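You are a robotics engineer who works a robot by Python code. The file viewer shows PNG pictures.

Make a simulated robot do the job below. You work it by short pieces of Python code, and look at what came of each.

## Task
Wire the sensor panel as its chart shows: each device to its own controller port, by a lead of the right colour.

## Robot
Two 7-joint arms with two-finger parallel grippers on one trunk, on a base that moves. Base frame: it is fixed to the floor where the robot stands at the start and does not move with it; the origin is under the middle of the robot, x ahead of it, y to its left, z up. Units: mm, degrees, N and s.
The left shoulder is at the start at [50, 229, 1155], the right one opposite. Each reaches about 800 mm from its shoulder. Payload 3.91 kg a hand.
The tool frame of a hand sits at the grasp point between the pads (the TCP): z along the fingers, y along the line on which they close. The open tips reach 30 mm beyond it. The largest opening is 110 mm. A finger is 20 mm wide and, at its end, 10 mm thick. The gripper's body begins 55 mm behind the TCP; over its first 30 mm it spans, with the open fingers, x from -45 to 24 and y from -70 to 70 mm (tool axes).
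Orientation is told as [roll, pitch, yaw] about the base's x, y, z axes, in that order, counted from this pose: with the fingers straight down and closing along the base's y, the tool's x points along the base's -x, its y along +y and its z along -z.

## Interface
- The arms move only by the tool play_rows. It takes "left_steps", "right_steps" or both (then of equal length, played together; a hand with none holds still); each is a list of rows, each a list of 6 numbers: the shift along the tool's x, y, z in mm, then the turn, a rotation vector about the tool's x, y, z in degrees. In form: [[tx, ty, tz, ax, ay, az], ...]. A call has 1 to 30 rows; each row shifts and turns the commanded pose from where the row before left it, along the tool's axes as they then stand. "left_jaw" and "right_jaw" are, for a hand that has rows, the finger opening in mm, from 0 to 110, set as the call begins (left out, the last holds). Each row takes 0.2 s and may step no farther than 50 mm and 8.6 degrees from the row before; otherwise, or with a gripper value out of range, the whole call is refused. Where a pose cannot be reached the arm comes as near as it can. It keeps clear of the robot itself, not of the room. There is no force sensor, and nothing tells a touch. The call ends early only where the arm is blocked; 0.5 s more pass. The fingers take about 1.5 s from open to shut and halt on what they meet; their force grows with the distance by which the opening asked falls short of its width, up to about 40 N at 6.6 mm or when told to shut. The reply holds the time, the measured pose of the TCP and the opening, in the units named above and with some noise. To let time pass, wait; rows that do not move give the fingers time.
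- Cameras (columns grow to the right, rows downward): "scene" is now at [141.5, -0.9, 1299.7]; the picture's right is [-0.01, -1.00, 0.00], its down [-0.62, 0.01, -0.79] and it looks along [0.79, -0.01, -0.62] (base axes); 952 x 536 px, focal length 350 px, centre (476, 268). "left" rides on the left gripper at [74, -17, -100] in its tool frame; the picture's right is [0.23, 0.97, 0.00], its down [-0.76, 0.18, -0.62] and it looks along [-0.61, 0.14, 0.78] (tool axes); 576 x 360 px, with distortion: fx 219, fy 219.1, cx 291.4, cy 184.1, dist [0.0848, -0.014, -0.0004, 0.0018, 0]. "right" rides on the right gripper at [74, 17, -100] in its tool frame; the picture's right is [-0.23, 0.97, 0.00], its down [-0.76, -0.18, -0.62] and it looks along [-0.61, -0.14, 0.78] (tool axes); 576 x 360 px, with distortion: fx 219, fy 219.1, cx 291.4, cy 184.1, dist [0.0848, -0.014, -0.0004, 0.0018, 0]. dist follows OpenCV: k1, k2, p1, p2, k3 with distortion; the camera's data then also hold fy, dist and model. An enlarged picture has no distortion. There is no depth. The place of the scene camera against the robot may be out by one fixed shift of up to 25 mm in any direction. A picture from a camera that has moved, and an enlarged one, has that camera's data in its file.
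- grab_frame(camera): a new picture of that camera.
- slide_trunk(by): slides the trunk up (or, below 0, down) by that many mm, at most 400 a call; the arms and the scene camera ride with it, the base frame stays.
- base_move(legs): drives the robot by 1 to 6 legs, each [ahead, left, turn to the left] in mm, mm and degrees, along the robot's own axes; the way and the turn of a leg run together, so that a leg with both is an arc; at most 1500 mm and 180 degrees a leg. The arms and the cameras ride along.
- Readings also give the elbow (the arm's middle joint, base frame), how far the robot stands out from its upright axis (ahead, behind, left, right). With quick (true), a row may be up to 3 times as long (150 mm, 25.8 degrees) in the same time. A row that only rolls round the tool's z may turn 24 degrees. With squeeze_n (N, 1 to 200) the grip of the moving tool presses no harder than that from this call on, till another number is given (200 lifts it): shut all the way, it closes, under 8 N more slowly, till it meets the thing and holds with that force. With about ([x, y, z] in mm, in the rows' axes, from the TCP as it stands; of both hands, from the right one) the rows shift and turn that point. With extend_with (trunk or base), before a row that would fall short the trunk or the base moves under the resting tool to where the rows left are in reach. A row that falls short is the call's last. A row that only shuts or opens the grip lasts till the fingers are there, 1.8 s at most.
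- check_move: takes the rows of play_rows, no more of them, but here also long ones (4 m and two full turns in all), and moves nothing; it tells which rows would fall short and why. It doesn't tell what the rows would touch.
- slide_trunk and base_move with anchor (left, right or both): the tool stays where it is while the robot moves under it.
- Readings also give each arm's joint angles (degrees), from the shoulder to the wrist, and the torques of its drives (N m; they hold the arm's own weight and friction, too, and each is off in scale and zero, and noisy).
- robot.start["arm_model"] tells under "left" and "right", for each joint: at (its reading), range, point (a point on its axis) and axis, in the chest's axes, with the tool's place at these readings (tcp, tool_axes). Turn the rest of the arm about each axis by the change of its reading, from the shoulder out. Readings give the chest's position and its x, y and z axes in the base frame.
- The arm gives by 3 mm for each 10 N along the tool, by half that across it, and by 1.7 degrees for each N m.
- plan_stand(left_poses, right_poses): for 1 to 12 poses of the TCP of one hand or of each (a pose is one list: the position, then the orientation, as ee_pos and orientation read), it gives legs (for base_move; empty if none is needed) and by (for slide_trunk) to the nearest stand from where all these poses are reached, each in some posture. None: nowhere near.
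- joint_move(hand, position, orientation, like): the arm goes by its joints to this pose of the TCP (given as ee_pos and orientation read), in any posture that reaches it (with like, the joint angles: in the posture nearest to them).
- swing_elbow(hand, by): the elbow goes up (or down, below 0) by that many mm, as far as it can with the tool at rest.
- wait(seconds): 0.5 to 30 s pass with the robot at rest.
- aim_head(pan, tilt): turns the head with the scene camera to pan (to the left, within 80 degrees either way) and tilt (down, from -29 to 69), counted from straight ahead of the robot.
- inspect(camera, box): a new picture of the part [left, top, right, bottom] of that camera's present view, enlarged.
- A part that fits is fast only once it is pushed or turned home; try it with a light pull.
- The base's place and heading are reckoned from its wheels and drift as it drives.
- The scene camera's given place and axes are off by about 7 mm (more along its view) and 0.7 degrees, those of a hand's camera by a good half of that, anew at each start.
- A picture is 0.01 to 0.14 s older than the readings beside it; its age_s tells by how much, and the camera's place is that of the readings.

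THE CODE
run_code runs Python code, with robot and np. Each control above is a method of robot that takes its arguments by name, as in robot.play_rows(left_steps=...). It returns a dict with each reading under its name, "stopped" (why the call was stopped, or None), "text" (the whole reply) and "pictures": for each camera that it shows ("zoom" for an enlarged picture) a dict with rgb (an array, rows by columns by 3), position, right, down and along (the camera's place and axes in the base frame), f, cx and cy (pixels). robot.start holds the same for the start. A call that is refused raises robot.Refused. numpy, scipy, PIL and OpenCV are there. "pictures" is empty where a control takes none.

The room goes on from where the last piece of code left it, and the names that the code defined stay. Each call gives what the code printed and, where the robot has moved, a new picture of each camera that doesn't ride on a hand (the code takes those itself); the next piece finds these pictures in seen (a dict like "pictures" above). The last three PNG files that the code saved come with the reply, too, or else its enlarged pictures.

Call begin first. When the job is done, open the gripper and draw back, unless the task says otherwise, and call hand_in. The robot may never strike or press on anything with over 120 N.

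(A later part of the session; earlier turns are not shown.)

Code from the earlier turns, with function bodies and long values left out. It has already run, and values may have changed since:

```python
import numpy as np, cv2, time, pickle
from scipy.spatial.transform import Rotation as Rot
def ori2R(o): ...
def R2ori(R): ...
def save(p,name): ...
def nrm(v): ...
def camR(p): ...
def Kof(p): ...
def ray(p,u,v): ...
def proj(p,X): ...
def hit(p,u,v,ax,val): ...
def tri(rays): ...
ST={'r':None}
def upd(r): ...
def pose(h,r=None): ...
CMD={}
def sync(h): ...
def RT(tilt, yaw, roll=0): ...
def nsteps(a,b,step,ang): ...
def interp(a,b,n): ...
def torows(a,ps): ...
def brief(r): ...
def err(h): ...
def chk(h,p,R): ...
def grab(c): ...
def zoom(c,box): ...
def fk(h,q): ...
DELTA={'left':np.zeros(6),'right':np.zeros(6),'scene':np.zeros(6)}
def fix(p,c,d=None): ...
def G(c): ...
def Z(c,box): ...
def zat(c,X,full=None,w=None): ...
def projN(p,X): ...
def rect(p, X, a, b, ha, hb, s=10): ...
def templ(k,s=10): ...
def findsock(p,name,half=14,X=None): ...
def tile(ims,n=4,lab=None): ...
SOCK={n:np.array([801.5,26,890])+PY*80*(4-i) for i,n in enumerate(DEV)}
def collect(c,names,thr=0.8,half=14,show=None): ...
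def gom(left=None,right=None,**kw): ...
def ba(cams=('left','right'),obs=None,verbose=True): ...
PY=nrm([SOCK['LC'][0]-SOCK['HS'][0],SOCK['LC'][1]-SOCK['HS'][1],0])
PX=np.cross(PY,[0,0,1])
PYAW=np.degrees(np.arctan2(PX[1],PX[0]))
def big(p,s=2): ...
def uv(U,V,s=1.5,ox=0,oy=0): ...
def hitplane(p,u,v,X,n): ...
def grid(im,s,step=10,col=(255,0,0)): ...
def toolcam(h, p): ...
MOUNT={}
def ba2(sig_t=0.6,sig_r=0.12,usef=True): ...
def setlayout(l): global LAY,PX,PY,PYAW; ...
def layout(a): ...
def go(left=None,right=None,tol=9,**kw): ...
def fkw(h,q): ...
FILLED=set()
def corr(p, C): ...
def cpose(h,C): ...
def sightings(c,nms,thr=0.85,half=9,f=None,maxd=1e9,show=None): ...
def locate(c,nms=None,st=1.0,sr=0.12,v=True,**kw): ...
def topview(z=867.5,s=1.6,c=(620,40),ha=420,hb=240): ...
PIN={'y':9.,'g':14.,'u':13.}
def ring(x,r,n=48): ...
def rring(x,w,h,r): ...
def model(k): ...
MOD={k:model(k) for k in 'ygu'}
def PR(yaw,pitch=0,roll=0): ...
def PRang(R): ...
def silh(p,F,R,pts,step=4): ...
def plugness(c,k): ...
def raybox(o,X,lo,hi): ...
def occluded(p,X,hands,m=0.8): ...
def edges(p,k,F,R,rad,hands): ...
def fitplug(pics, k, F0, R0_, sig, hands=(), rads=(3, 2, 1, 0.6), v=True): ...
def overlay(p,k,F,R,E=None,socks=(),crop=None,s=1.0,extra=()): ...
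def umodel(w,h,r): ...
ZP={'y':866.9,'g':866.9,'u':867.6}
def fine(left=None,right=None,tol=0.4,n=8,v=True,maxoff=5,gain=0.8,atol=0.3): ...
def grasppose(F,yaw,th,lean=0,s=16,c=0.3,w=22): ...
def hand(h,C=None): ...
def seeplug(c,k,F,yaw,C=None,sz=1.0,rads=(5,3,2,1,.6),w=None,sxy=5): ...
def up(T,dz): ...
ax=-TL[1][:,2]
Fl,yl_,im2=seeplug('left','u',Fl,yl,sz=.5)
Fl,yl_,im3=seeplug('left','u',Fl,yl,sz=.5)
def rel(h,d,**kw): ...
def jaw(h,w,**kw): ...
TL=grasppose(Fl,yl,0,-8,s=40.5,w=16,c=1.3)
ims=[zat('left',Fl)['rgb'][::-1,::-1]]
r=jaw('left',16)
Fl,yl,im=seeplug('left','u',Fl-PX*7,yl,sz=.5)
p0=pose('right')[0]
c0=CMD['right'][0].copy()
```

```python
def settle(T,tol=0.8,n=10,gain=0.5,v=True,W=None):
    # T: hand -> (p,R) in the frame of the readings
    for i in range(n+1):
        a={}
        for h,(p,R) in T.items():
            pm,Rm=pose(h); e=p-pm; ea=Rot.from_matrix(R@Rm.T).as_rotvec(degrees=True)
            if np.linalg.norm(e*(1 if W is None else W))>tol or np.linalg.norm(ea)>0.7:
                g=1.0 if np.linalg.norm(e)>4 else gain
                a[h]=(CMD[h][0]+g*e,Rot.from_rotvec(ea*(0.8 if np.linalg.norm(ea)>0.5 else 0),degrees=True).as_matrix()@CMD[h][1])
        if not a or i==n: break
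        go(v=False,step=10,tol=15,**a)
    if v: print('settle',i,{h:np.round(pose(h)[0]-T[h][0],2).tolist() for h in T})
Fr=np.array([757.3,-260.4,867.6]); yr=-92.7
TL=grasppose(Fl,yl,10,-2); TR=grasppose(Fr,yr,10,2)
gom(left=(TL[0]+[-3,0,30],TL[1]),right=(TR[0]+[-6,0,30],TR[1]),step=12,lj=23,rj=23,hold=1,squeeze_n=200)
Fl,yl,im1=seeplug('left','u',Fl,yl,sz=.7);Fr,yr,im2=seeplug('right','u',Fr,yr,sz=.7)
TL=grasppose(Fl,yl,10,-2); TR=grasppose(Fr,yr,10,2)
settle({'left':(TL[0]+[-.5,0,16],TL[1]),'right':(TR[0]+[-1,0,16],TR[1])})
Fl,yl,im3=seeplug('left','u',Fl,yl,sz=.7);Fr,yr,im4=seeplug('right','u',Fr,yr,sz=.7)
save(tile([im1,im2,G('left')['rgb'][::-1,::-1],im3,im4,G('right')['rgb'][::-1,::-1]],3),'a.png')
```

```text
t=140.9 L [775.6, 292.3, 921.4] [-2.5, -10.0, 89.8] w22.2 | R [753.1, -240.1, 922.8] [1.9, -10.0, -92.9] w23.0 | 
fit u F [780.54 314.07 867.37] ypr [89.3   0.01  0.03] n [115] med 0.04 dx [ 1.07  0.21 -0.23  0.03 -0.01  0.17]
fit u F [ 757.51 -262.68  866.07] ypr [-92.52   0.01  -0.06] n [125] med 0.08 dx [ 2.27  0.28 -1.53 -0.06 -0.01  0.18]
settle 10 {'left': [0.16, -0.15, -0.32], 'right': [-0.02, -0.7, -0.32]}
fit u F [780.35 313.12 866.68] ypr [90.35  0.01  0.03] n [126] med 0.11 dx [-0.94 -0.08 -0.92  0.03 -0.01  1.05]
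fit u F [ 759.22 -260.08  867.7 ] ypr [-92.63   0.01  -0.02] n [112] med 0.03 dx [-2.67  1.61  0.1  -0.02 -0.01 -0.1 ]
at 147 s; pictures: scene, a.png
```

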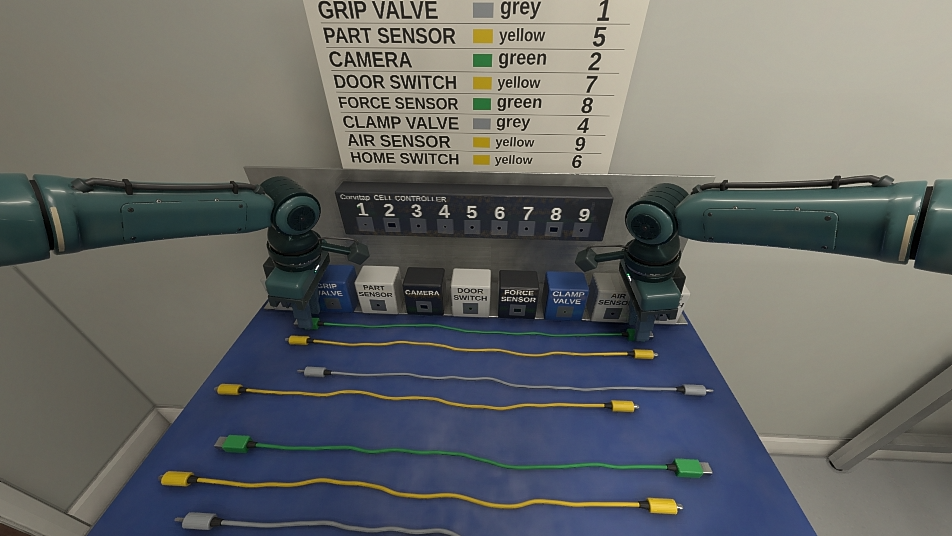

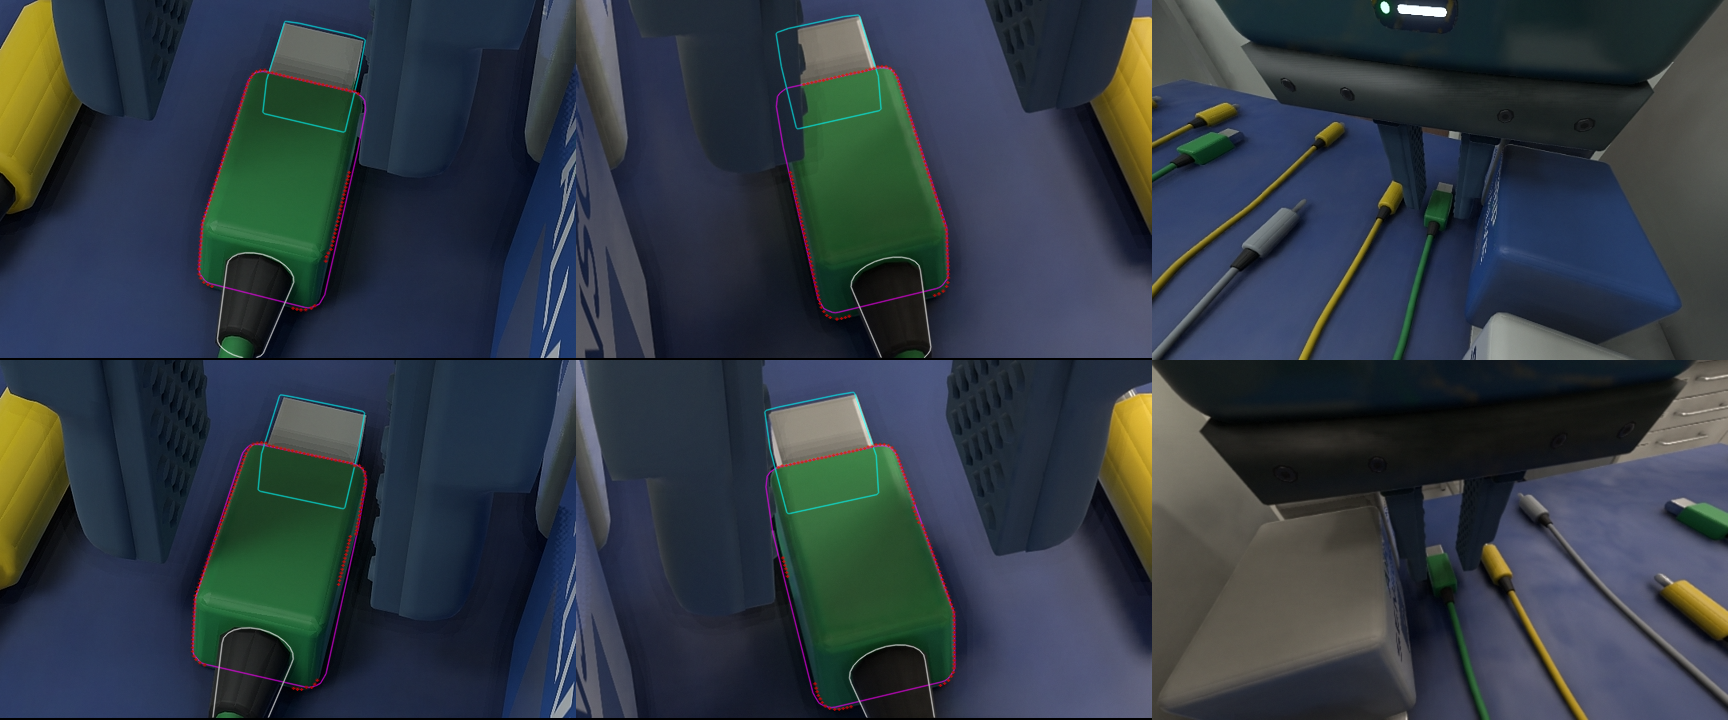

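```python
yl=89.5
TL=grasppose(Fl,yl,10,-2,c=.5); TR=grasppose(Fr-[0.5,0,0],yr,10,2,c=.5)
go(left=(CMD['left'][0]+TL[0]-pose('left')[0],None),right=(CMD['right'][0]+TR[0]-pose('right')[0],None),step=4,hold=1)
print(TL[0],TR[0])
settle({'left':TL,'right':TR},tol=1.0,n=4)
Fl2,_,im3=seeplug('left','u',Fl,yl,sz=.7);Fr2,_,im4=seeplug('right','u',Fr,yr,sz=.7)
for h,F in (('left',Fl2),('right',Fr2)):
    p,R=pose(h); print(h,R.T@(F-p))
save(tile([im3,im4],3),'a.png')
```

```text
t=148.2 L [779.2, 291.8, 891.6] [-2.5, -10.0, 89.8] w22.2 | R [760.1, -238.8, 892.9] [1.9, -9.9, -92.9] w23.0 | 
[779.28 292.65 892.12] [ 758.8  -239.76  892.12]
settle 4 {'left': [0.02, -0.65, -0.62], 'right': [0.5, -0.74, 1.08]}
fit u F [780.4  314.93 865.92] ypr [89.65  0.02  0.04] n [149] med 0.07 dx [ 1.81 -0.07 -1.68  0.04 -0.02  0.15]
fit u F [ 756.8  -260.29  866.72] ypr [-93.11   0.02  -0.04] n [135] med 0.12 dx [ 0.32 -2.29 -0.89 -0.04 -0.02 -0.48]
left [-18.14   0.22  29.19]
right [-15.1   -2.44  29.42]
at 150 s; pictures: scene, a.png
```

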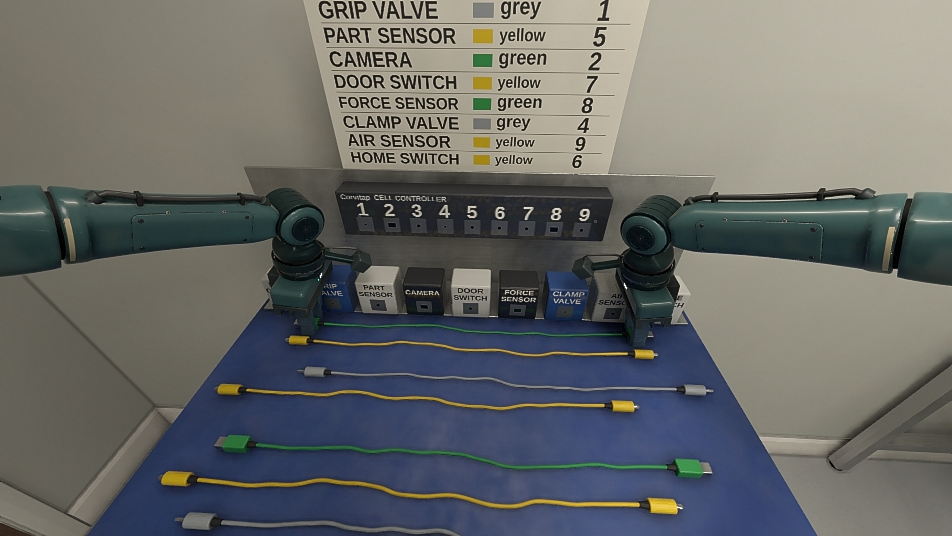

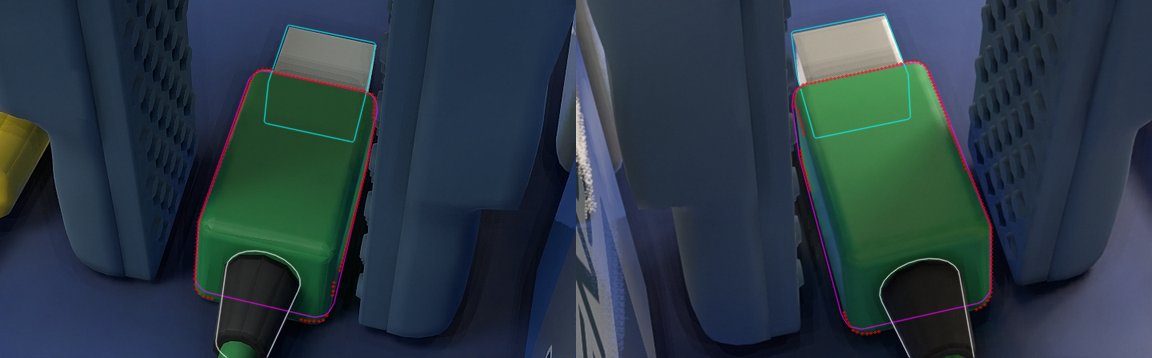

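```python
def jaws(l=None,r=None,**kw):
    a=dict(kw)
    if l is not None: a['left_steps']=[[0]*6]; a['left_jaw']=l
    if r is not None: a['right_steps']=[[0]*6]; a['right_jaw']=r
    o=upd(robot.play_rows(**a)); return o
def rel2(dl,dr=None,**kw):
    dr=dl if dr is None else dr
    return go(left=(CMD['left'][0]+np.array(dl,float),None),right=(CMD['right'][0]+np.array(dr,float),None),**kw)
rel('right',[-1.5,0,-.8],v=False)
print(brief(jaws(0,0,squeeze_n=200)))
ims=[zat('left',Fl2-[0,12,0])['rgb'][::-1,::-1],zat('right',Fr2+[0,12,0])['rgb'][::-1,::-1]]
rel2([-4,-3,12],[-4,3,12],step=4)
rel2([-40,-15,50],[-40,15,50],step=12,hold=1)
for h in ('left','right'):
    p,R=pose(h); ims.append(zat(h,p+R@[-3,0,27])['rgb'][::-1,::-1])
save(tile(ims,2),'a.png')
```

```text
t=150.6 L [778.8, 291.9, 892.0] [-2.5, -10.0, 89.8] w14.5 | R [755.8, -240.0, 891.6] [1.8, -9.9, -92.9] w14.4 | 
t=151.8 L [775.8, 288.2, 904.5] [-2.5, -10.0, 89.9] w14.5 | R [752.0, -238.1, 902.4] [1.9, -9.8, -93.0] w14.4 | 
t=153.4 L [737.0, 275.8, 956.1] [-2.1, -10.0, 89.8] w14.5 | R [713.3, -225.2, 950.1] [1.9, -9.8, -93.0] w14.4 |
at 153 s; pictures: scene, a.png
```

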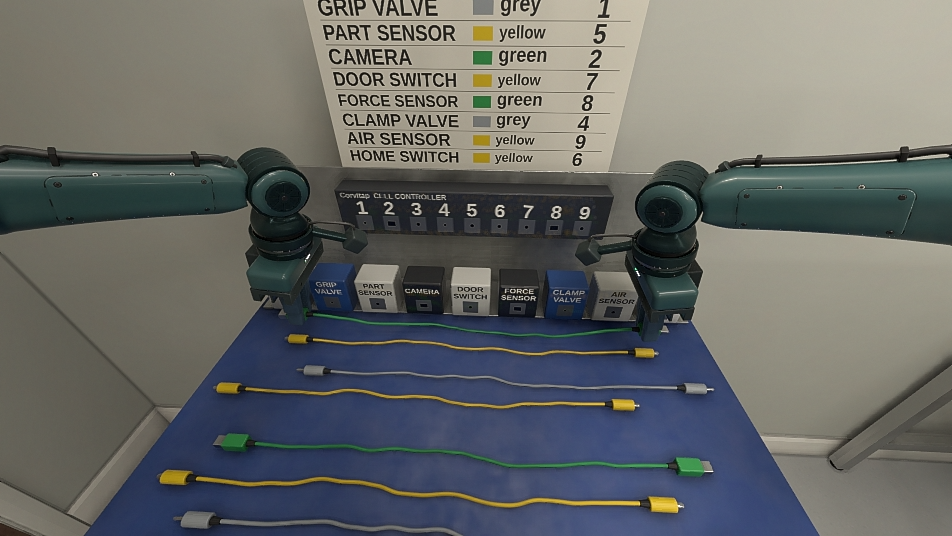

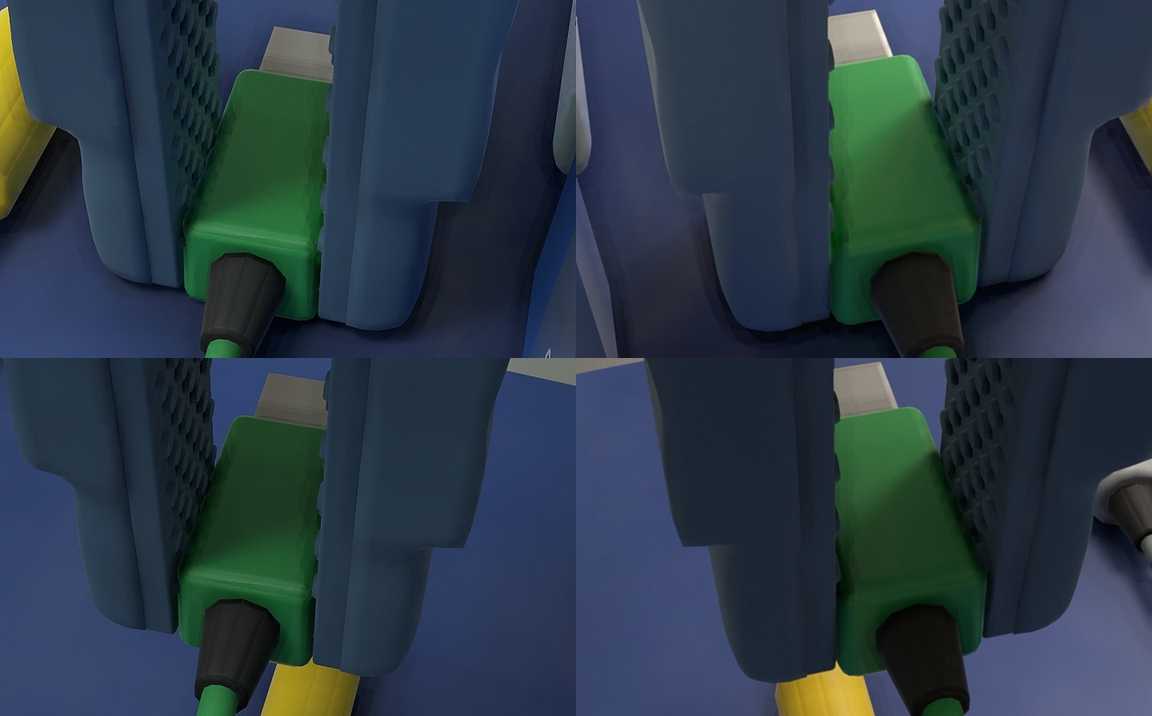

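```python
gom(left=([700,220,1010],RT(10,45)),right=([690,-190,1010],RT(10,-48)),step=20,ang=6)
gom(left=([700,100,1020],RT(10,PYAW)),right=([690,-170,1020],RT(10,PYAW)),step=20,ang=6,hold=1)
save(tile([G('left')['rgb'][::-1,::-1],G('right')['rgb'][::-1,::-1]],2),'a.png')
```

```text
t=155.4 L [697.6, 215.8, 1009.1] [-0.1, -9.9, 45.0] w14.5 | R [688.8, -188.3, 1010.1] [0.0, -10.3, -47.8] w14.4 | 
t=157.6 L [698.8, 102.2, 1018.4] [0.4, -10.0, -2.5] w14.5 | R [690.6, -170.2, 1022.5] [0.1, -9.9, -2.5] w14.4 |
at 158 s; pictures: scene, a.png
```

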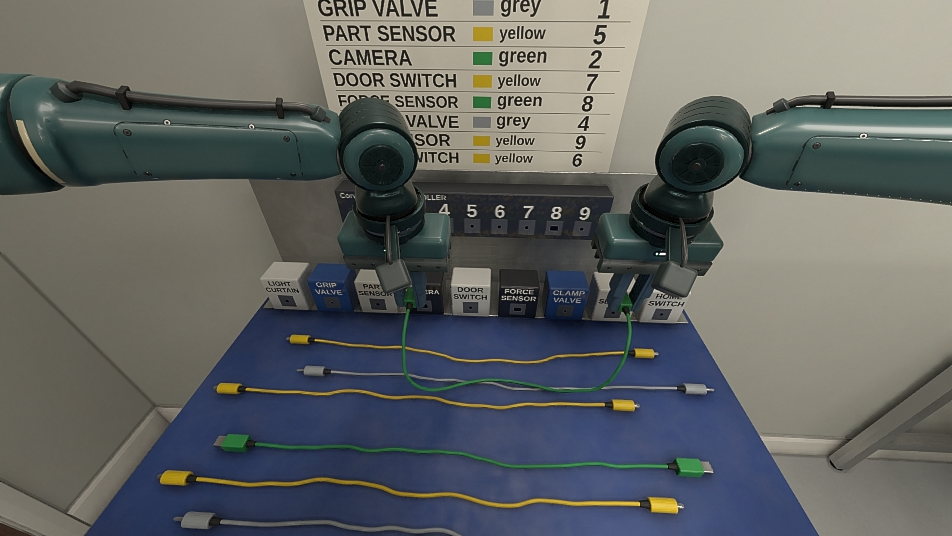

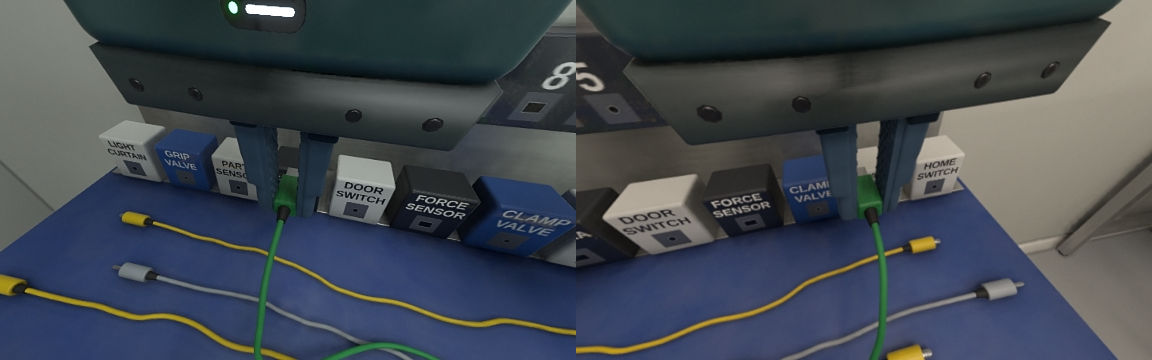

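```python
HELD={'left':dict(k='u',F=np.array([-17.5,0,29.]),R=RT(10,0).T@PR(0)),'right':dict(k='u',F=np.array([-15.5,0,29.]),R=RT(10,0).T@PR(0))}
def inspose(h,n,d,dy=0,dz=0):
    H=HELD[h]; R=PR(PYAW)@H['R'].T
    return SOCK[n]-PX*d+PY*dy+[0,0,dz]-R@H['F'],R
def obspose(h,n,back=75,side=120,dz=45,tilt=45,yaw=85):
    s=1 if h=='left' else -1
    return SOCK[n]-PX*back+PY*s*side+[0,0,dz],RT(tilt,PYAW-s*yaw)
TO=obspose('right','FS'); TI=inspose('left','FS',30); print(TO[0],TI[0])
mid=(np.array([690,-200,1000.]),RT(30,45))
print(chk('right',*mid),chk('right',*TO),chk('left',*TI))
gom(left=([710,40,1000],None),right=mid,step=20,ang=6)
gom(left=(TI[0]+[-25,20,45],TI[1]),right=(TO[0]+[0,-15,20],TO[1]),step=20,ang=6)
save(tile([G('left')['rgb'][::-1,::-1],G('right')['rgb'][::-1,::-1]],2),'a.png')
```

```text
[ 714.1  -170.07  932.01] [741.85 -51.13 912.53]
every row is in reach every row is in reach every row is in reach
t=159.8 L [711.2, 39.7, 1003.3] [0.4, -10.0, -2.3] w14.5 | R [689.7, -198.5, 1000.0] [0.1, -30.1, 45.0] w14.4 | 
t=161.7 L [717.6, -33.3, 956.2] [-0.4, -10.2, -2.6] w14.5 | R [713.0, -184.4, 951.1] [0.3, -45.1, 82.5] w14.4 |
at 162 s; pictures: scene, a.png
```

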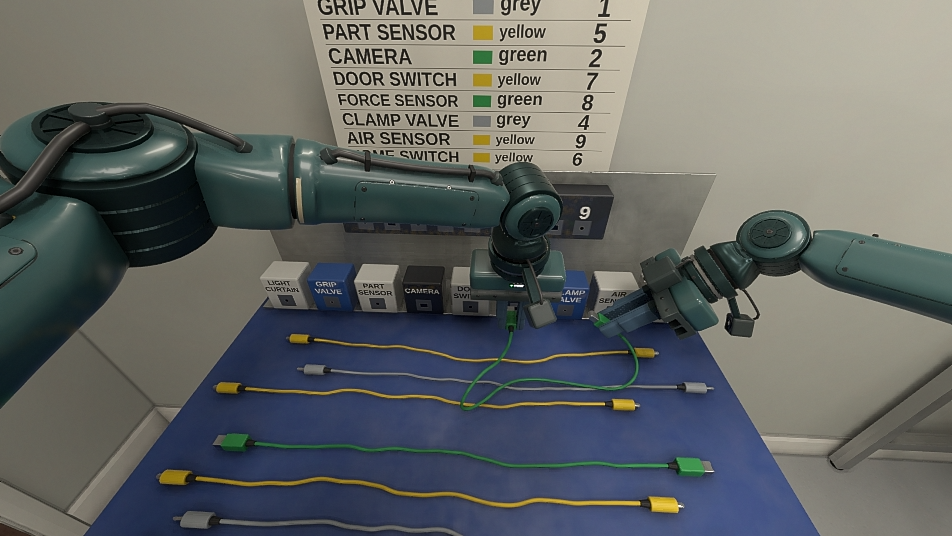

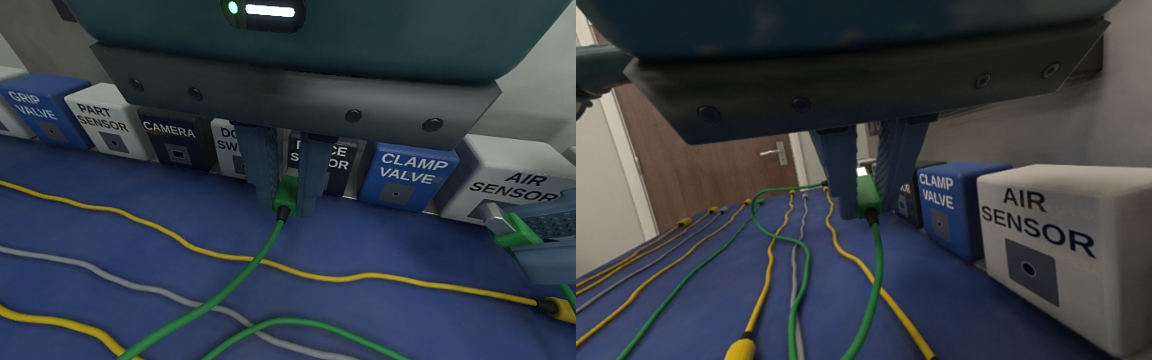

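```python
def obspose(h,n,back=90,side=125,dz=48,tilt=45,yaw=100):
    s=1 if h=='left' else -1
    return SOCK[n]-PX*back+PY*s*side+[0,0,dz],RT(tilt,PYAW-s*yaw)
TO=obspose('right','FS'); print(chk('right',*TO))
gom(left=TI,right=TO,step=12,ang=5,hold=1)
def other(h): return 'right' if h=='left' else 'left'
def look(h,n,sig=(1.5,.6,1.5,.7,3,.7),rads=(3,2,1,.6),obs=True,s=1.0,loc=True):
    o=other(h); H=HELD[h]
    Ch=locate(h,maxd=420); Co=locate(o,maxd=480,thr=.75) if obs else None
    p,R=cpose(h,Ch); F=p+R@H['F']; Rp=R@H['R']
    pics=[corr(zat(h,F+Rp@[-8,0,0]),Ch)]
    if obs: pics.append(corr(zat(o,F+Rp@[2,0,0]),Co))
    F,Rp,E=fitplug(pics,H['k'],F,Rp,sig,hands=[hand(h,Ch),hand(o,Co)],rads=rads)
    Ft=R.T@(F-p); Rt=R.T@Rp
    tip=F+Rp@[PIN[H['k']],0,0]; e=PR(PYAW).T@(tip-SOCK[n])
    print('in tool',Ft,PRang(RT(0,0)@Rt),' tip-socket',e,'ypr rel',PRang(PR(PYAW).T@Rp))
    ims=[overlay(pc,H['k'],F,Rp,ee,socks=[n],s=s) for pc,ee in zip(pics,E)]
    return dict(F=F,R=Rp,Ft=Ft,Rt=Rt,e=e,ims=ims,pics=pics,Ch=Ch,Co=Co)
LK=look('left','FS',s=1.5)
save(tile(LK['ims']+[big({'rgb':G(c)['rgb'][::-1,::-1]},1.5) for c in ('left','right')],2),'a.png')
```

```text
every row is in reach
t=163.2 L [739.8, -50.6, 911.9] [0.4, -9.9, -2.8] w14.5 | R [699.3, -174.7, 934.7] [0.1, -44.9, 97.2] w14.4 | 
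locate left ['PS', 'CAM', 'DS', 'CV', 'AS'] [-0.96 -0.5   0.32 -0.05  0.01  0.06] res max 0.02
locate right ['CV', 'AS'] [-2.25  0.14 -0.04  0.05  0.02  0.06] res max 0.02
fit u F [762.19 -51.65 887.03] ypr [-3.26  2.31  0.71] n [49, 33] med 0.07 dx [ 1.18  0.52 -0.18  0.36 -2.43 -0.56]
in tool [-18.72   0.38  28.8 ] [-0.57 -7.57  0.28]  tip-socket [-18.93   0.15   0.54] ypr rel [-0.85  2.31  0.71]
at 163 s; pictures: scene, a.png
```

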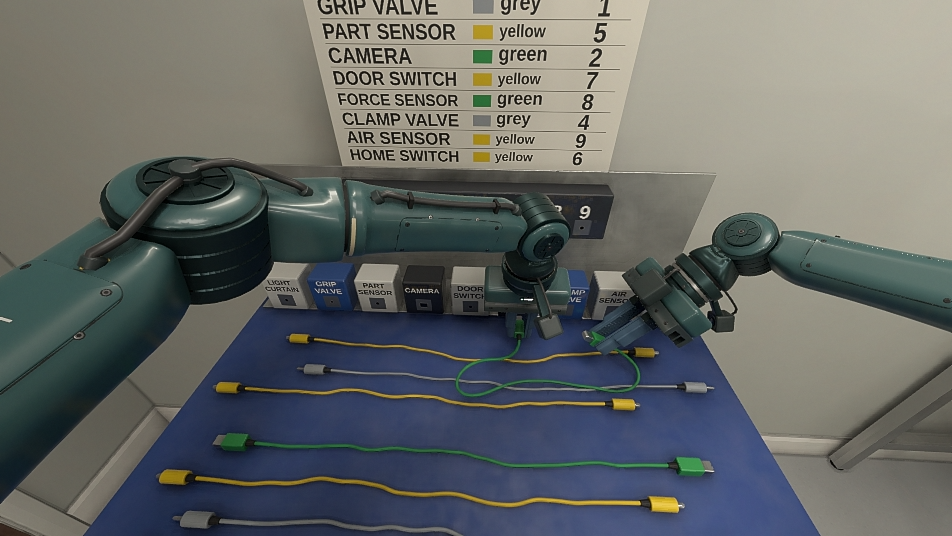

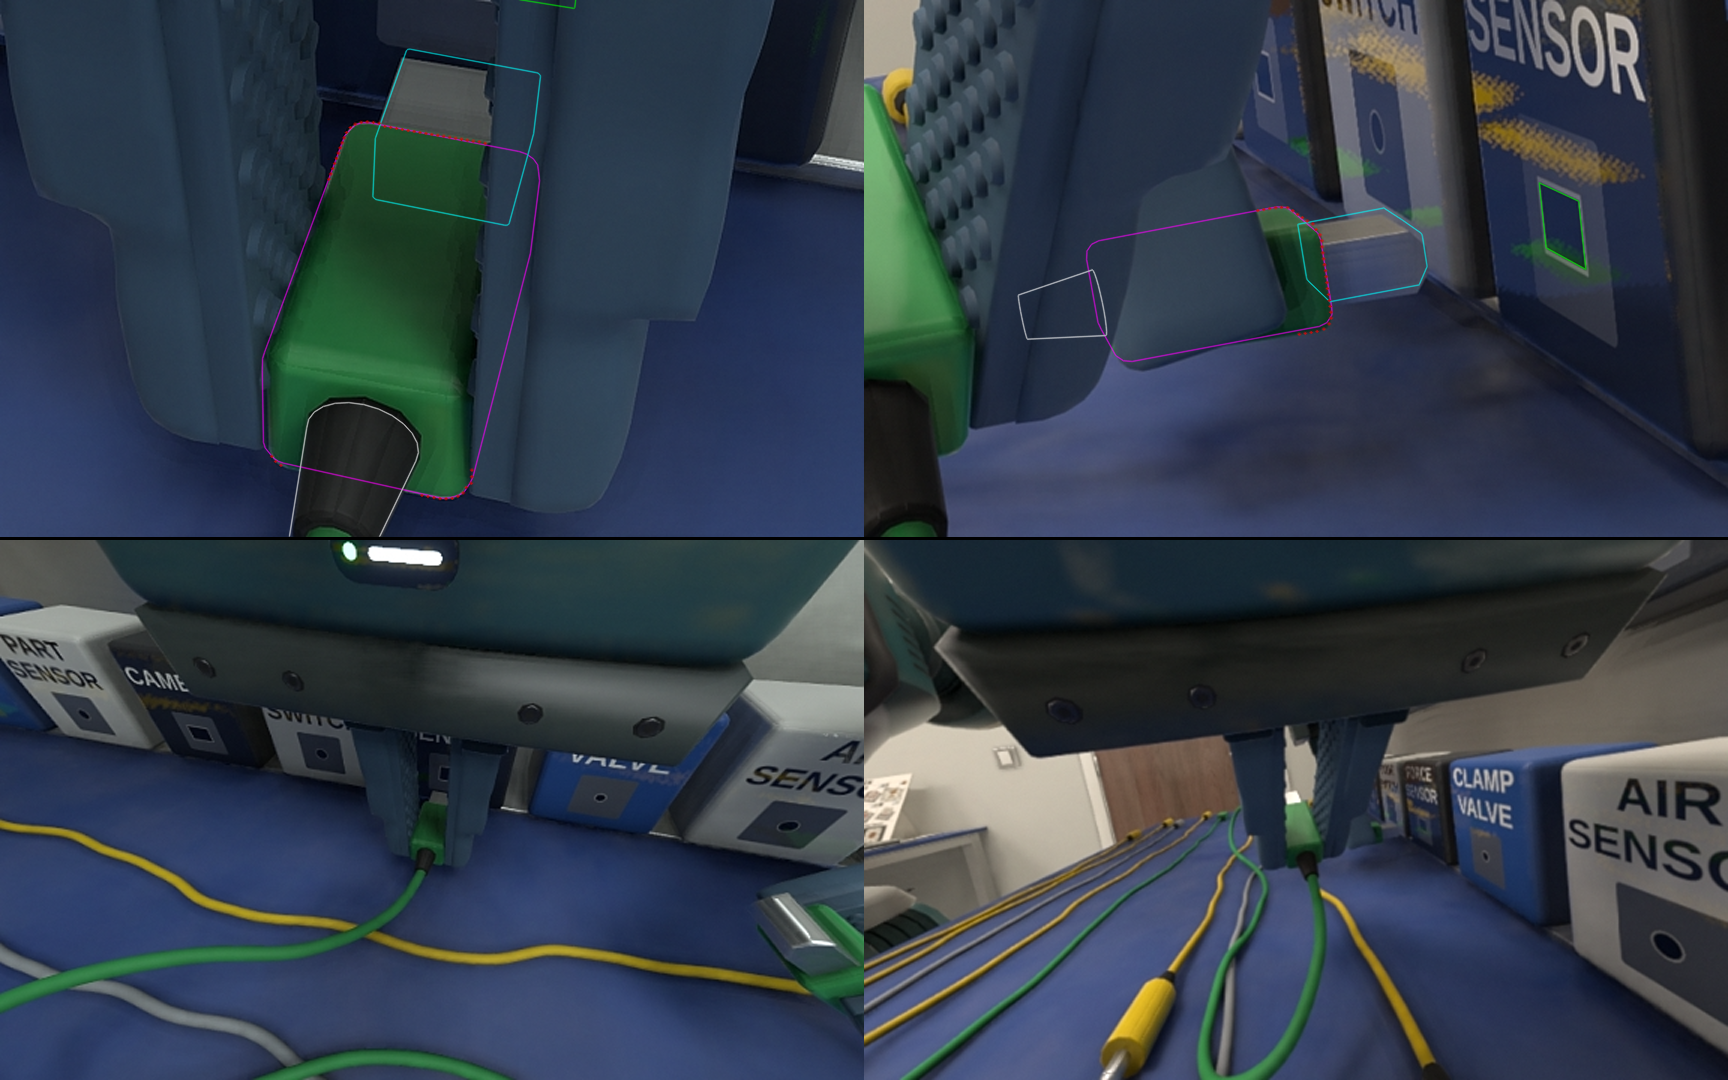

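```python
out=[]; hs=[hand('left',LK['Ch']),hand('right',LK['Co'])]
p,R=cpose('left',LK['Ch'])
for uw in (15,15.5,16,16.5):
  for uh in (13.5,14,14.5,15):
   for ur in (1.2,1.6,2):
    MOD['u']=umodel(uw,uh,ur)
    F,Rp,E=fitplug(LK['pics'],'u',p+R@[-18.5,0.2,29],R@HELD['left']['R'],[2,.5,2,.5,3,.5],hands=hs,v=False,rads=(1.5,.8))
    r=np.concatenate([np.sum((projN(q,F+Q@Rp.T)-U)*N,1)/sc for q,(Q,N,U,sc) in zip(LK['pics'],E)])
    out.append((round(np.mean(abs(r)),3),uw,uh,ur,R.T@(F-p),PRang(Rp),len(r)))
out.sort(key=lambda o:o[0])
for o in out[:8]: print(o)
MOD['u']=umodel(16,14,1.6)
F,Rp,E=fitplug(LK['pics'],'u',p+R@[-18.5,0.2,29],R@HELD['left']['R'],[2,.5,2,.5,3,.5],hands=hs,rads=(1.5,.8))
save(tile([overlay(q,'u',F,Rp,e,socks=['FS'],s=1.6) for q,e in zip(LK['pics'],E)],2),'a.png')
```

```text
(np.float64(0.053), 16.5, 13.5, 2, array([-18.61,   0.43,  29.19]), array([-3.03,  0.37,  0.5 ]), 84)
(np.float64(0.064), 16, 13.5, 2, array([-18.66,   0.68,  29.17]), array([-2.42,  1.08,  0.48]), 84)
(np.float64(0.068), 16, 14, 2, array([-18.55,   0.64,  29.34]), array([-2.28, -0.2 ,  0.  ]), 101)
(np.float64(0.075), 16, 13.5, 1.6, array([-18.44,   0.58,  29.31]), array([-2.16, -0.94,  0.23]), 99)
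(np.float64(0.076), 15.5, 13.5, 1.6, array([-18.54,   0.84,  29.38]), array([-2.06, -0.27,  0.21]), 105)
(np.float64(0.086), 15.5, 14, 2, array([-18.65,   0.91,  29.37]), array([-2.17,  0.54,  0.05]), 105)
(np.float64(0.094), 16.5, 13.5, 1.6, array([-18.37,   0.32,  29.26]), array([-2.74, -1.23,  0.07]), 85)
(np.float64(0.101), 16.5, 14, 2, array([-18.47,   0.4 ,  29.34]), array([-2.75, -0.86, -0.13]), 85)
fit u F [761.89 -51.47 886.21] ypr [-2.15 -2.67 -0.1 ] n [68, 37] med 0.12 dx [-0.11  0.22  0.05 -0.45  2.56  0.51]
at 163 s; pictures: a.png
```

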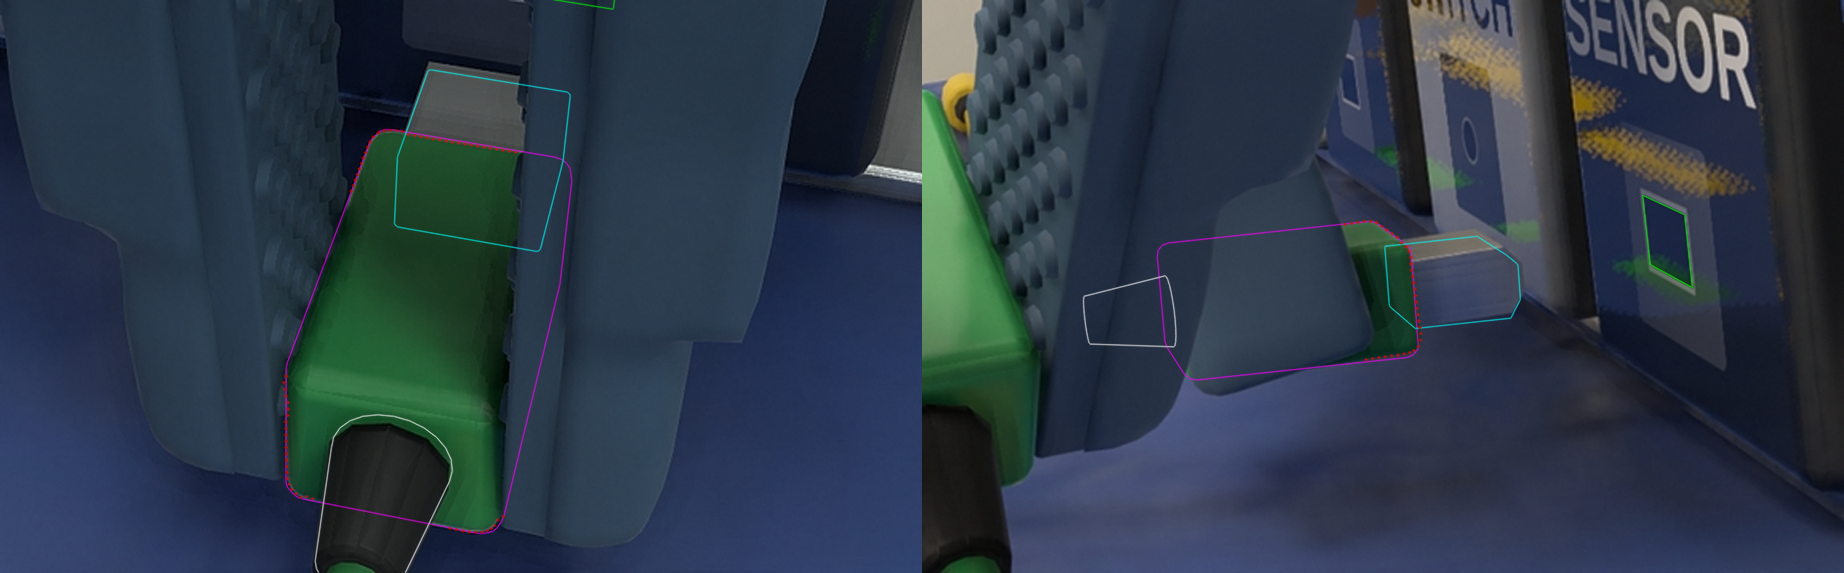

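```python
MOD['u']=umodel(16,14,2); ZP['u']=866.95
LK=look('left','FS',sig=(1.5,.5,1.5,.5,1,.5))
HELD['left'].update(F=LK['Ft'],R=LK['Rt'])
NEAR={}
def tiperr(h,n,v=False):
    ns=sorted([m for m in SOCK if m not in FILLED],key=lambda m:np.linalg.norm(SOCK[m]-SOCK[n]))[:7]
    C=locate(h,ns,v=v); p,R=cpose(h,C); H=HELD[h]; Rp=R@H['R']
    tip=p+R@H['F']+Rp@[PIN[H['k']],0,0]; B=PR(PYAW)
    return B.T@(tip-SOCK[n]),Rot.from_matrix(B.T@Rp).as_rotvec(degrees=True)
def nudge(h,d,rv=None,**kw):
    # shift d and turn rv (panel axes) about the plug's tip
    B=PR(PYAW); p,R=CMD[h]; H=HELD[h]; t=H['F']+H['R']@[PIN[H['k']],0,0]
    R2=R if rv is None else Rot.from_rotvec(B@np.array(rv,float),degrees=True).as_matrix()@R
    kw.setdefault('v',False); kw.setdefault('tol',15)
    return go(**{h:(p+R@t-R2@t+B@np.array(d,float),R2)},**kw)
def align(h,n,gap=3,tol=0.5,N=14,off=(0,0)):
    for i in range(N+1):
        e,a=tiperr(h,n); d=np.array([-gap,off[0],off[1]])-e
        if HELD[h]['k']!='u': a[0]*=0.3
        print('  align',i,e,a)
        if (np.linalg.norm(d[1:])<tol and -1.5<d[0]<2 and np.linalg.norm(a)<1.0): return True
        if i==N: return False
        g=np.where(abs(d)>3,.9,.5); 
        nudge(h,d*g,-a*.8 if np.linalg.norm(a)>.6 else None,step=5)
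t0=time.time()
print(align('left','FS'),time.time()-t0)
LK=look('left','FS',sig=(.5,.3,.5,.5,1,.5),s=1.5,rads=(1,.6))
save(tile(LK['ims'],2),'a.png')
```

```text
locate left ['PS', 'CAM', 'DS', 'CV', 'AS'] [-0.96 -0.5   0.32 -0.05  0.01  0.06] res max 0.02
locate right ['CV', 'AS'] [-2.25  0.14 -0.04  0.05  0.02  0.06] res max 0.02
fit u F [762.13 -51.38 886.46] ypr [-2.37 -0.17 -0.03] n [52, 36] med 0.06 dx [ 1.09  0.57 -0.14 -0.37  0.06  0.3 ]
in tool [-18.55   0.64  29.35] [  0.3  -10.06  -0.32]  tip-socket [-19.     0.61  -0.59] ypr rel [ 0.03 -0.17 -0.03]
  align 0 [-18.99   0.62  -0.6 ] [-0.04  0.17  0.03]
  align 1 [-3.76 -0.35  2.64] [ 0.05  0.15 -0.1 ]
  align 2 [-1.83  2.51 -1.63] [-0.12  0.07  0.03]
  align 3 [-1.85  0.54 -0.57] [-0.03  0.14  0.02]
  align 4 [-3.    0.49 -0.22] [-0.02  0.14  0.01]
  align 5 [-3.    0.57 -0.21] [-0.02  0.14  0.01]
  align 6 [-1.86 -2.2   2.27] [-0.04  0.1  -0.06]
  align 7 [-4.3   2.14 -1.05] [-0.16  0.16  0.11]
  align 8 [-2.8  -0.97 -1.17] [ 0.05 -0.   -0.08]
  align 9 [-2.64  0.09  0.62] [-0.22  0.04 -0.06]
  align 10 [-2.    0.47  0.25] [-0.02  0.03 -0.03]
  align 11 [-4.02 -1.12 -0.11] [-0.06  0.04  0.04]
  align 12 [-4.31 -0.66 -1.15] [-0.03  0.06 -0.03]
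  align 13 [-1.73 -2.33  2.04] [ 0.01  0.03 -0.11]
  align 14 [-1.65 -0.03 -0.29] [-0.18  0.04 -0.02]
True 50.692848682403564
locate left ['PS', 'CAM', 'DS', 'CV', 'AS'] [ 0.88 -0.84 -0.03 -0.   -0.02 -0.07] res max 0.01
locate right ['CV', 'AS'] [-2.27  0.08 -0.03  0.05  0.02  0.06] res max 0.02
fit u F [777.63 -51.77 886.52] ypr [-2.53 -0.44 -0.26] n [44, 37] med 0.07 dx [-1.83  0.92 -0.12 -0.08  0.4  -0.09]
in tool [-16.71   1.53  29.25] [  0.21 -10.46  -0.42]  tip-socket [-3.49  0.84 -0.59] ypr rel [-0.12 -0.44 -0.26]
at 170 s; pictures: scene, a.png
```

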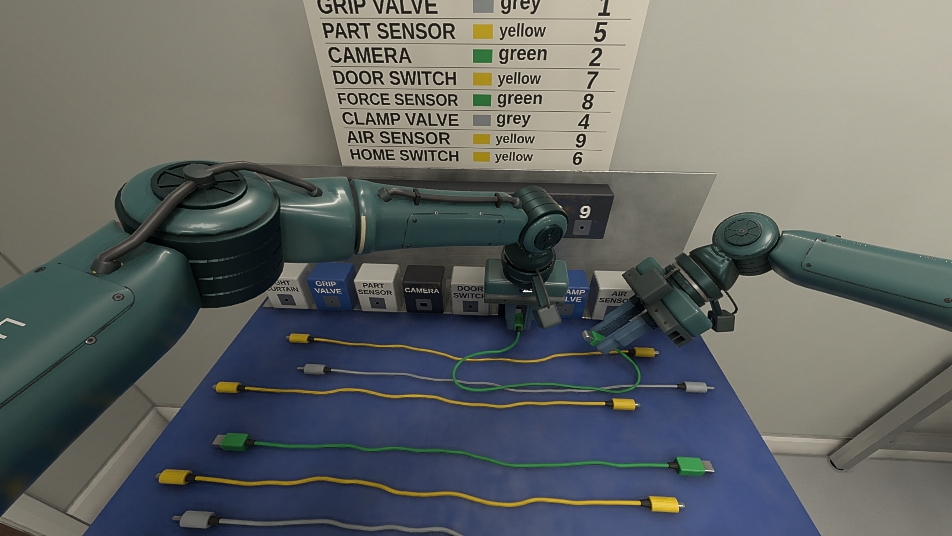

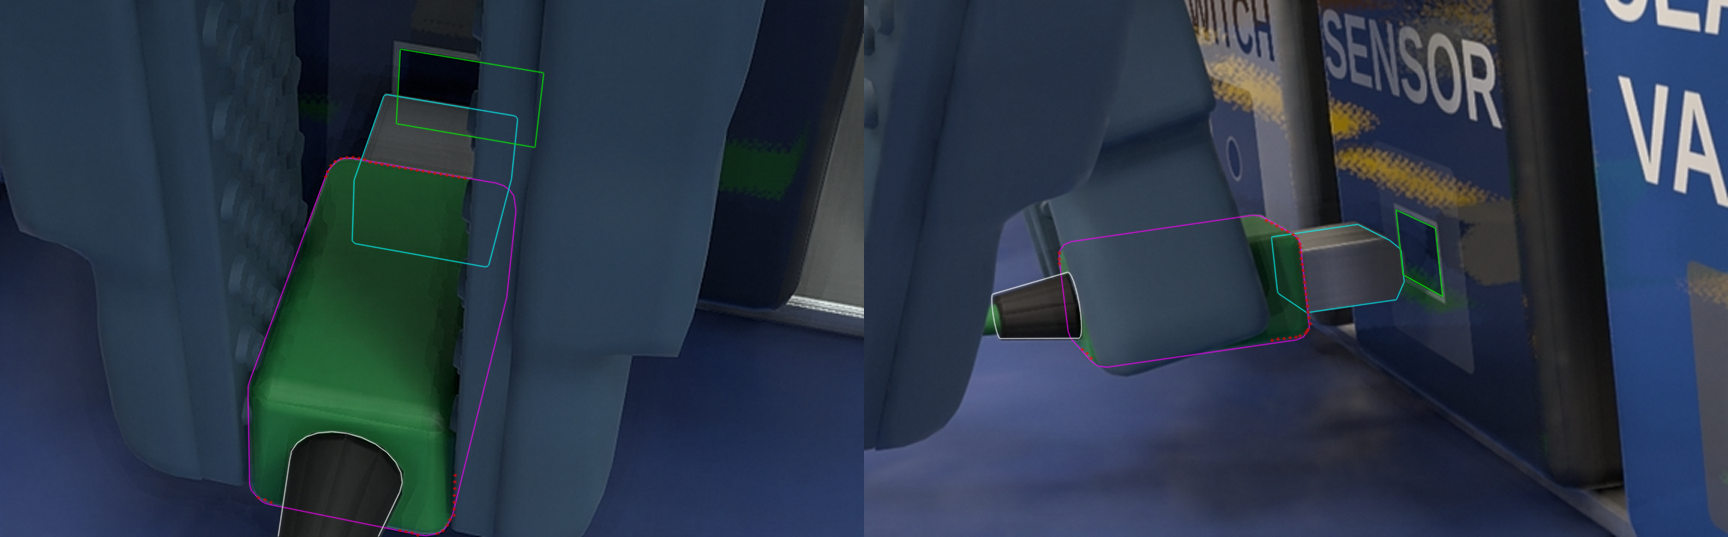

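```python
def handfrom(pic):
    h=pic['cam']; mp,mR=MOUNT[h]; d=DELTA[h]
    cR=mR@Rot.from_rotvec(d[3:],degrees=True).as_matrix(); cp=mp+mR@d[:3]
    R=camR(pic)@cR.T; return pic['position']-R@cp,R
print(pose('left')[0], handfrom(G('left'))[0])
upd(robot.wait(seconds=.5)); print(pose('left')[0], handfrom(G('left'))[0])
def cpose(h,C):
    p,R=handfrom(G(h))
    if C is None: return p,R
    o,t,Rw=C; return o+t+Rw@(p-o),Rw@R
LK=look('left','FS',sig=(1,.5,1,.5,1,.5),s=1.5,rads=(2,1,.6))
for i in range(3):
    nudge('left',[-.6,0,0]); a=pose('left')[0]; b=handfrom(G('left'))[0]; time.sleep(1); c=handfrom(G('left'))[0]; upd(robot.wait(seconds=.5)); print(a,b,c,pose('left')[0],ST['r']['time_s'])
```

```text
[755.1 -51.4 912.4] [753.77 -49.63 911.36]
[755.  -51.5 912.5] [753.76 -49.71 911.55]
locate left ['PS', 'CAM', 'DS', 'CV', 'AS'] [ 0.85 -0.85 -0.09 -0.   -0.02 -0.07] res max 0.01
locate right ['CV', 'AS'] [-2.29  0.1  -0.03  0.04  0.02  0.07] res max 0.02
fit u F [777.53 -51.86 886.72] ypr [-2.21 -0.26  0.01] n [92, 32] med 0.07 dx [-0.44 -0.88  0.95  0.17  0.11  0.24]
in tool [-18.28  -0.18  28.35] [  0.54 -10.18  -0.11]  tip-socket [-3.59  0.82 -0.35] ypr rel [ 0.19 -0.26  0.01]
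[754.5 -51.  912.6] [752.5  -50.67 910.66] [752.5  -50.67 910.66] [754.7 -50.8 912.7] 171.8
[754.6 -51.5 910.5] [752.14 -50.4  910.34] [752.14 -50.4  910.34] [754.7 -51.4 910.4] 172.8
[754.7 -51.4 910.5] [752.23 -50.29 910.22] [752.23 -50.29 910.22] [754.7 -51.4 910.5] 173.6
at 174 s; pictures: scene, 891_zoom.png, 894_zoom.png, 896_zoom.png
```

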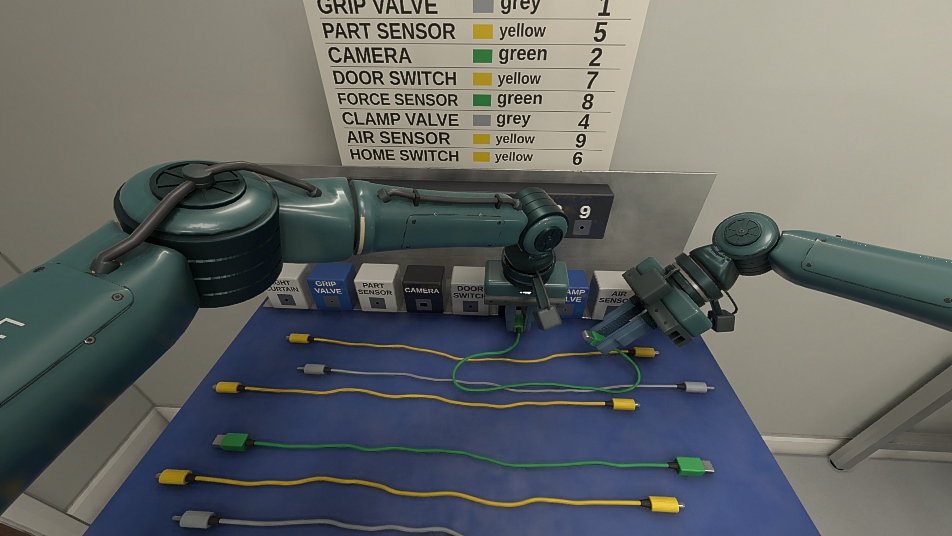

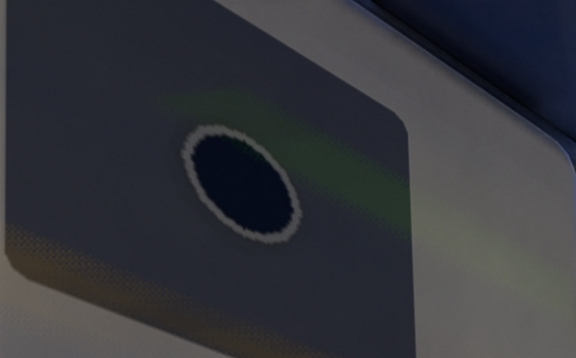

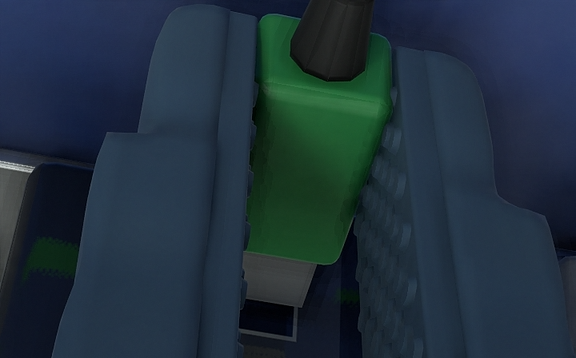

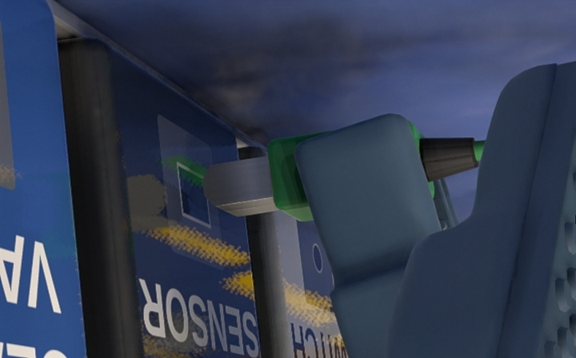

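```python
nudge('left',[-8,0,0])
rng=np.random.default_rng(0); rows=[]
for i in range(8):
    d=rng.uniform(-2,2,3)*[1,1,1]; nudge('left',d if i%2==0 else -dl); dl=d
    upd(robot.wait(seconds=.5))
    C=locate('left',['PS','CAM','DS','CV','AS'],v=False,st=3,sr=.3); pt,Rt=cpose('left',C); pc,Rc=cpose('left',None); pr,Rr=pose('left')
    pk=fkw('left',ST['r']['left_joint angles'])[0]
    print('true-rep',pt-pr,Rot.from_matrix(Rt@Rr.T).as_rotvec(degrees=True),'true-cam',pt-pc,Rot.from_matrix(Rt@Rc.T).as_rotvec(degrees=True),'true-fk',pt-pk,'rep-cmd',pr-CMD['left'][0],ST['r']['chest position'])
save(G('left'),'a.png')
```

```text
true-rep [-1.45 -0.42 -0.24] [-0.17  0.26  0.07] true-cam [0.77 0.33 0.38] [-0.12 -0.02  0.01] true-fk [-1.03 -1.4  -0.97] rep-cmd [-0.2   2.14 -1.74] [224.1, 25.2, 1153.2]
true-rep [-2.12  0.33 -0.06] [-0.08  0.09 -0.01] true-cam [ 1.47 -0.63 -1.26] [-0.06  0.    0.  ] true-fk [-0.53 -0.79 -1.14] rep-cmd [ 1.01  1.5  -1.77] [224.1, 25.2, 1153.2]
true-rep [-0.9  -0.54  0.81] [-0.08  0.08 -0.  ] true-cam [ 1.08 -0.19 -0.39] [-0.08 -0.01  0.03] true-fk [-0.72 -1.19 -0.78] rep-cmd [-0.66  2.5  -1.85] [224.1, 25.2, 1153.2]
true-rep [-1.01 -0.92 -0.87] [-0.28  0.01 -0.05] true-cam [-0.1  -0.66 -0.23] [-0.    0.01  0.02] true-fk [-0.61 -1.05 -0.93] rep-cmd [-1.09  2.7  -1.07] [224.1, 25.2, 1153.2]
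true-rep [-0.68 -0.14 -1.02] [-0.09 -0.   -0.01] true-cam [-0.23  0.43 -0.15] [ 0.04  0.01 -0.02] true-fk [-0.48 -0.56 -1.03] rep-cmd [-1.84  2.82 -0.99] [224.1, 25.2, 1153.2]
true-rep [-1.11  0.11 -0.49] [-0.18  0.   -0.12] true-cam [-0.66 -0.44 -0.14] [-0.02  0.02 -0.02] true-fk [-1.05 -1.3  -1.22] rep-cmd [-1.19  2.1  -1.77] [224.1, 25.2, 1153.2]
true-rep [ 0.21 -1.31 -0.66] [-0.18  0.02 -0.13] true-cam [-0.26  0.51 -1.11] [-0.03  0.03  0.02] true-fk [-1.14 -1.53 -1.02] rep-cmd [-1.68  2.77 -0.79] [224.1, 25.2, 1153.2]
true-rep [-0.56  0.89 -0.91] [-0.18  0.04 -0.02] true-cam [ 0.35 -0.67 -0.27] [-0.02  0.    0.03] true-fk [-0.99 -1.22 -1.2 ] rep-cmd [-0.69  0.3  -0.37] [224.1, 25.2, 1153.2]
at 182 s; pictures: scene, a.png
```

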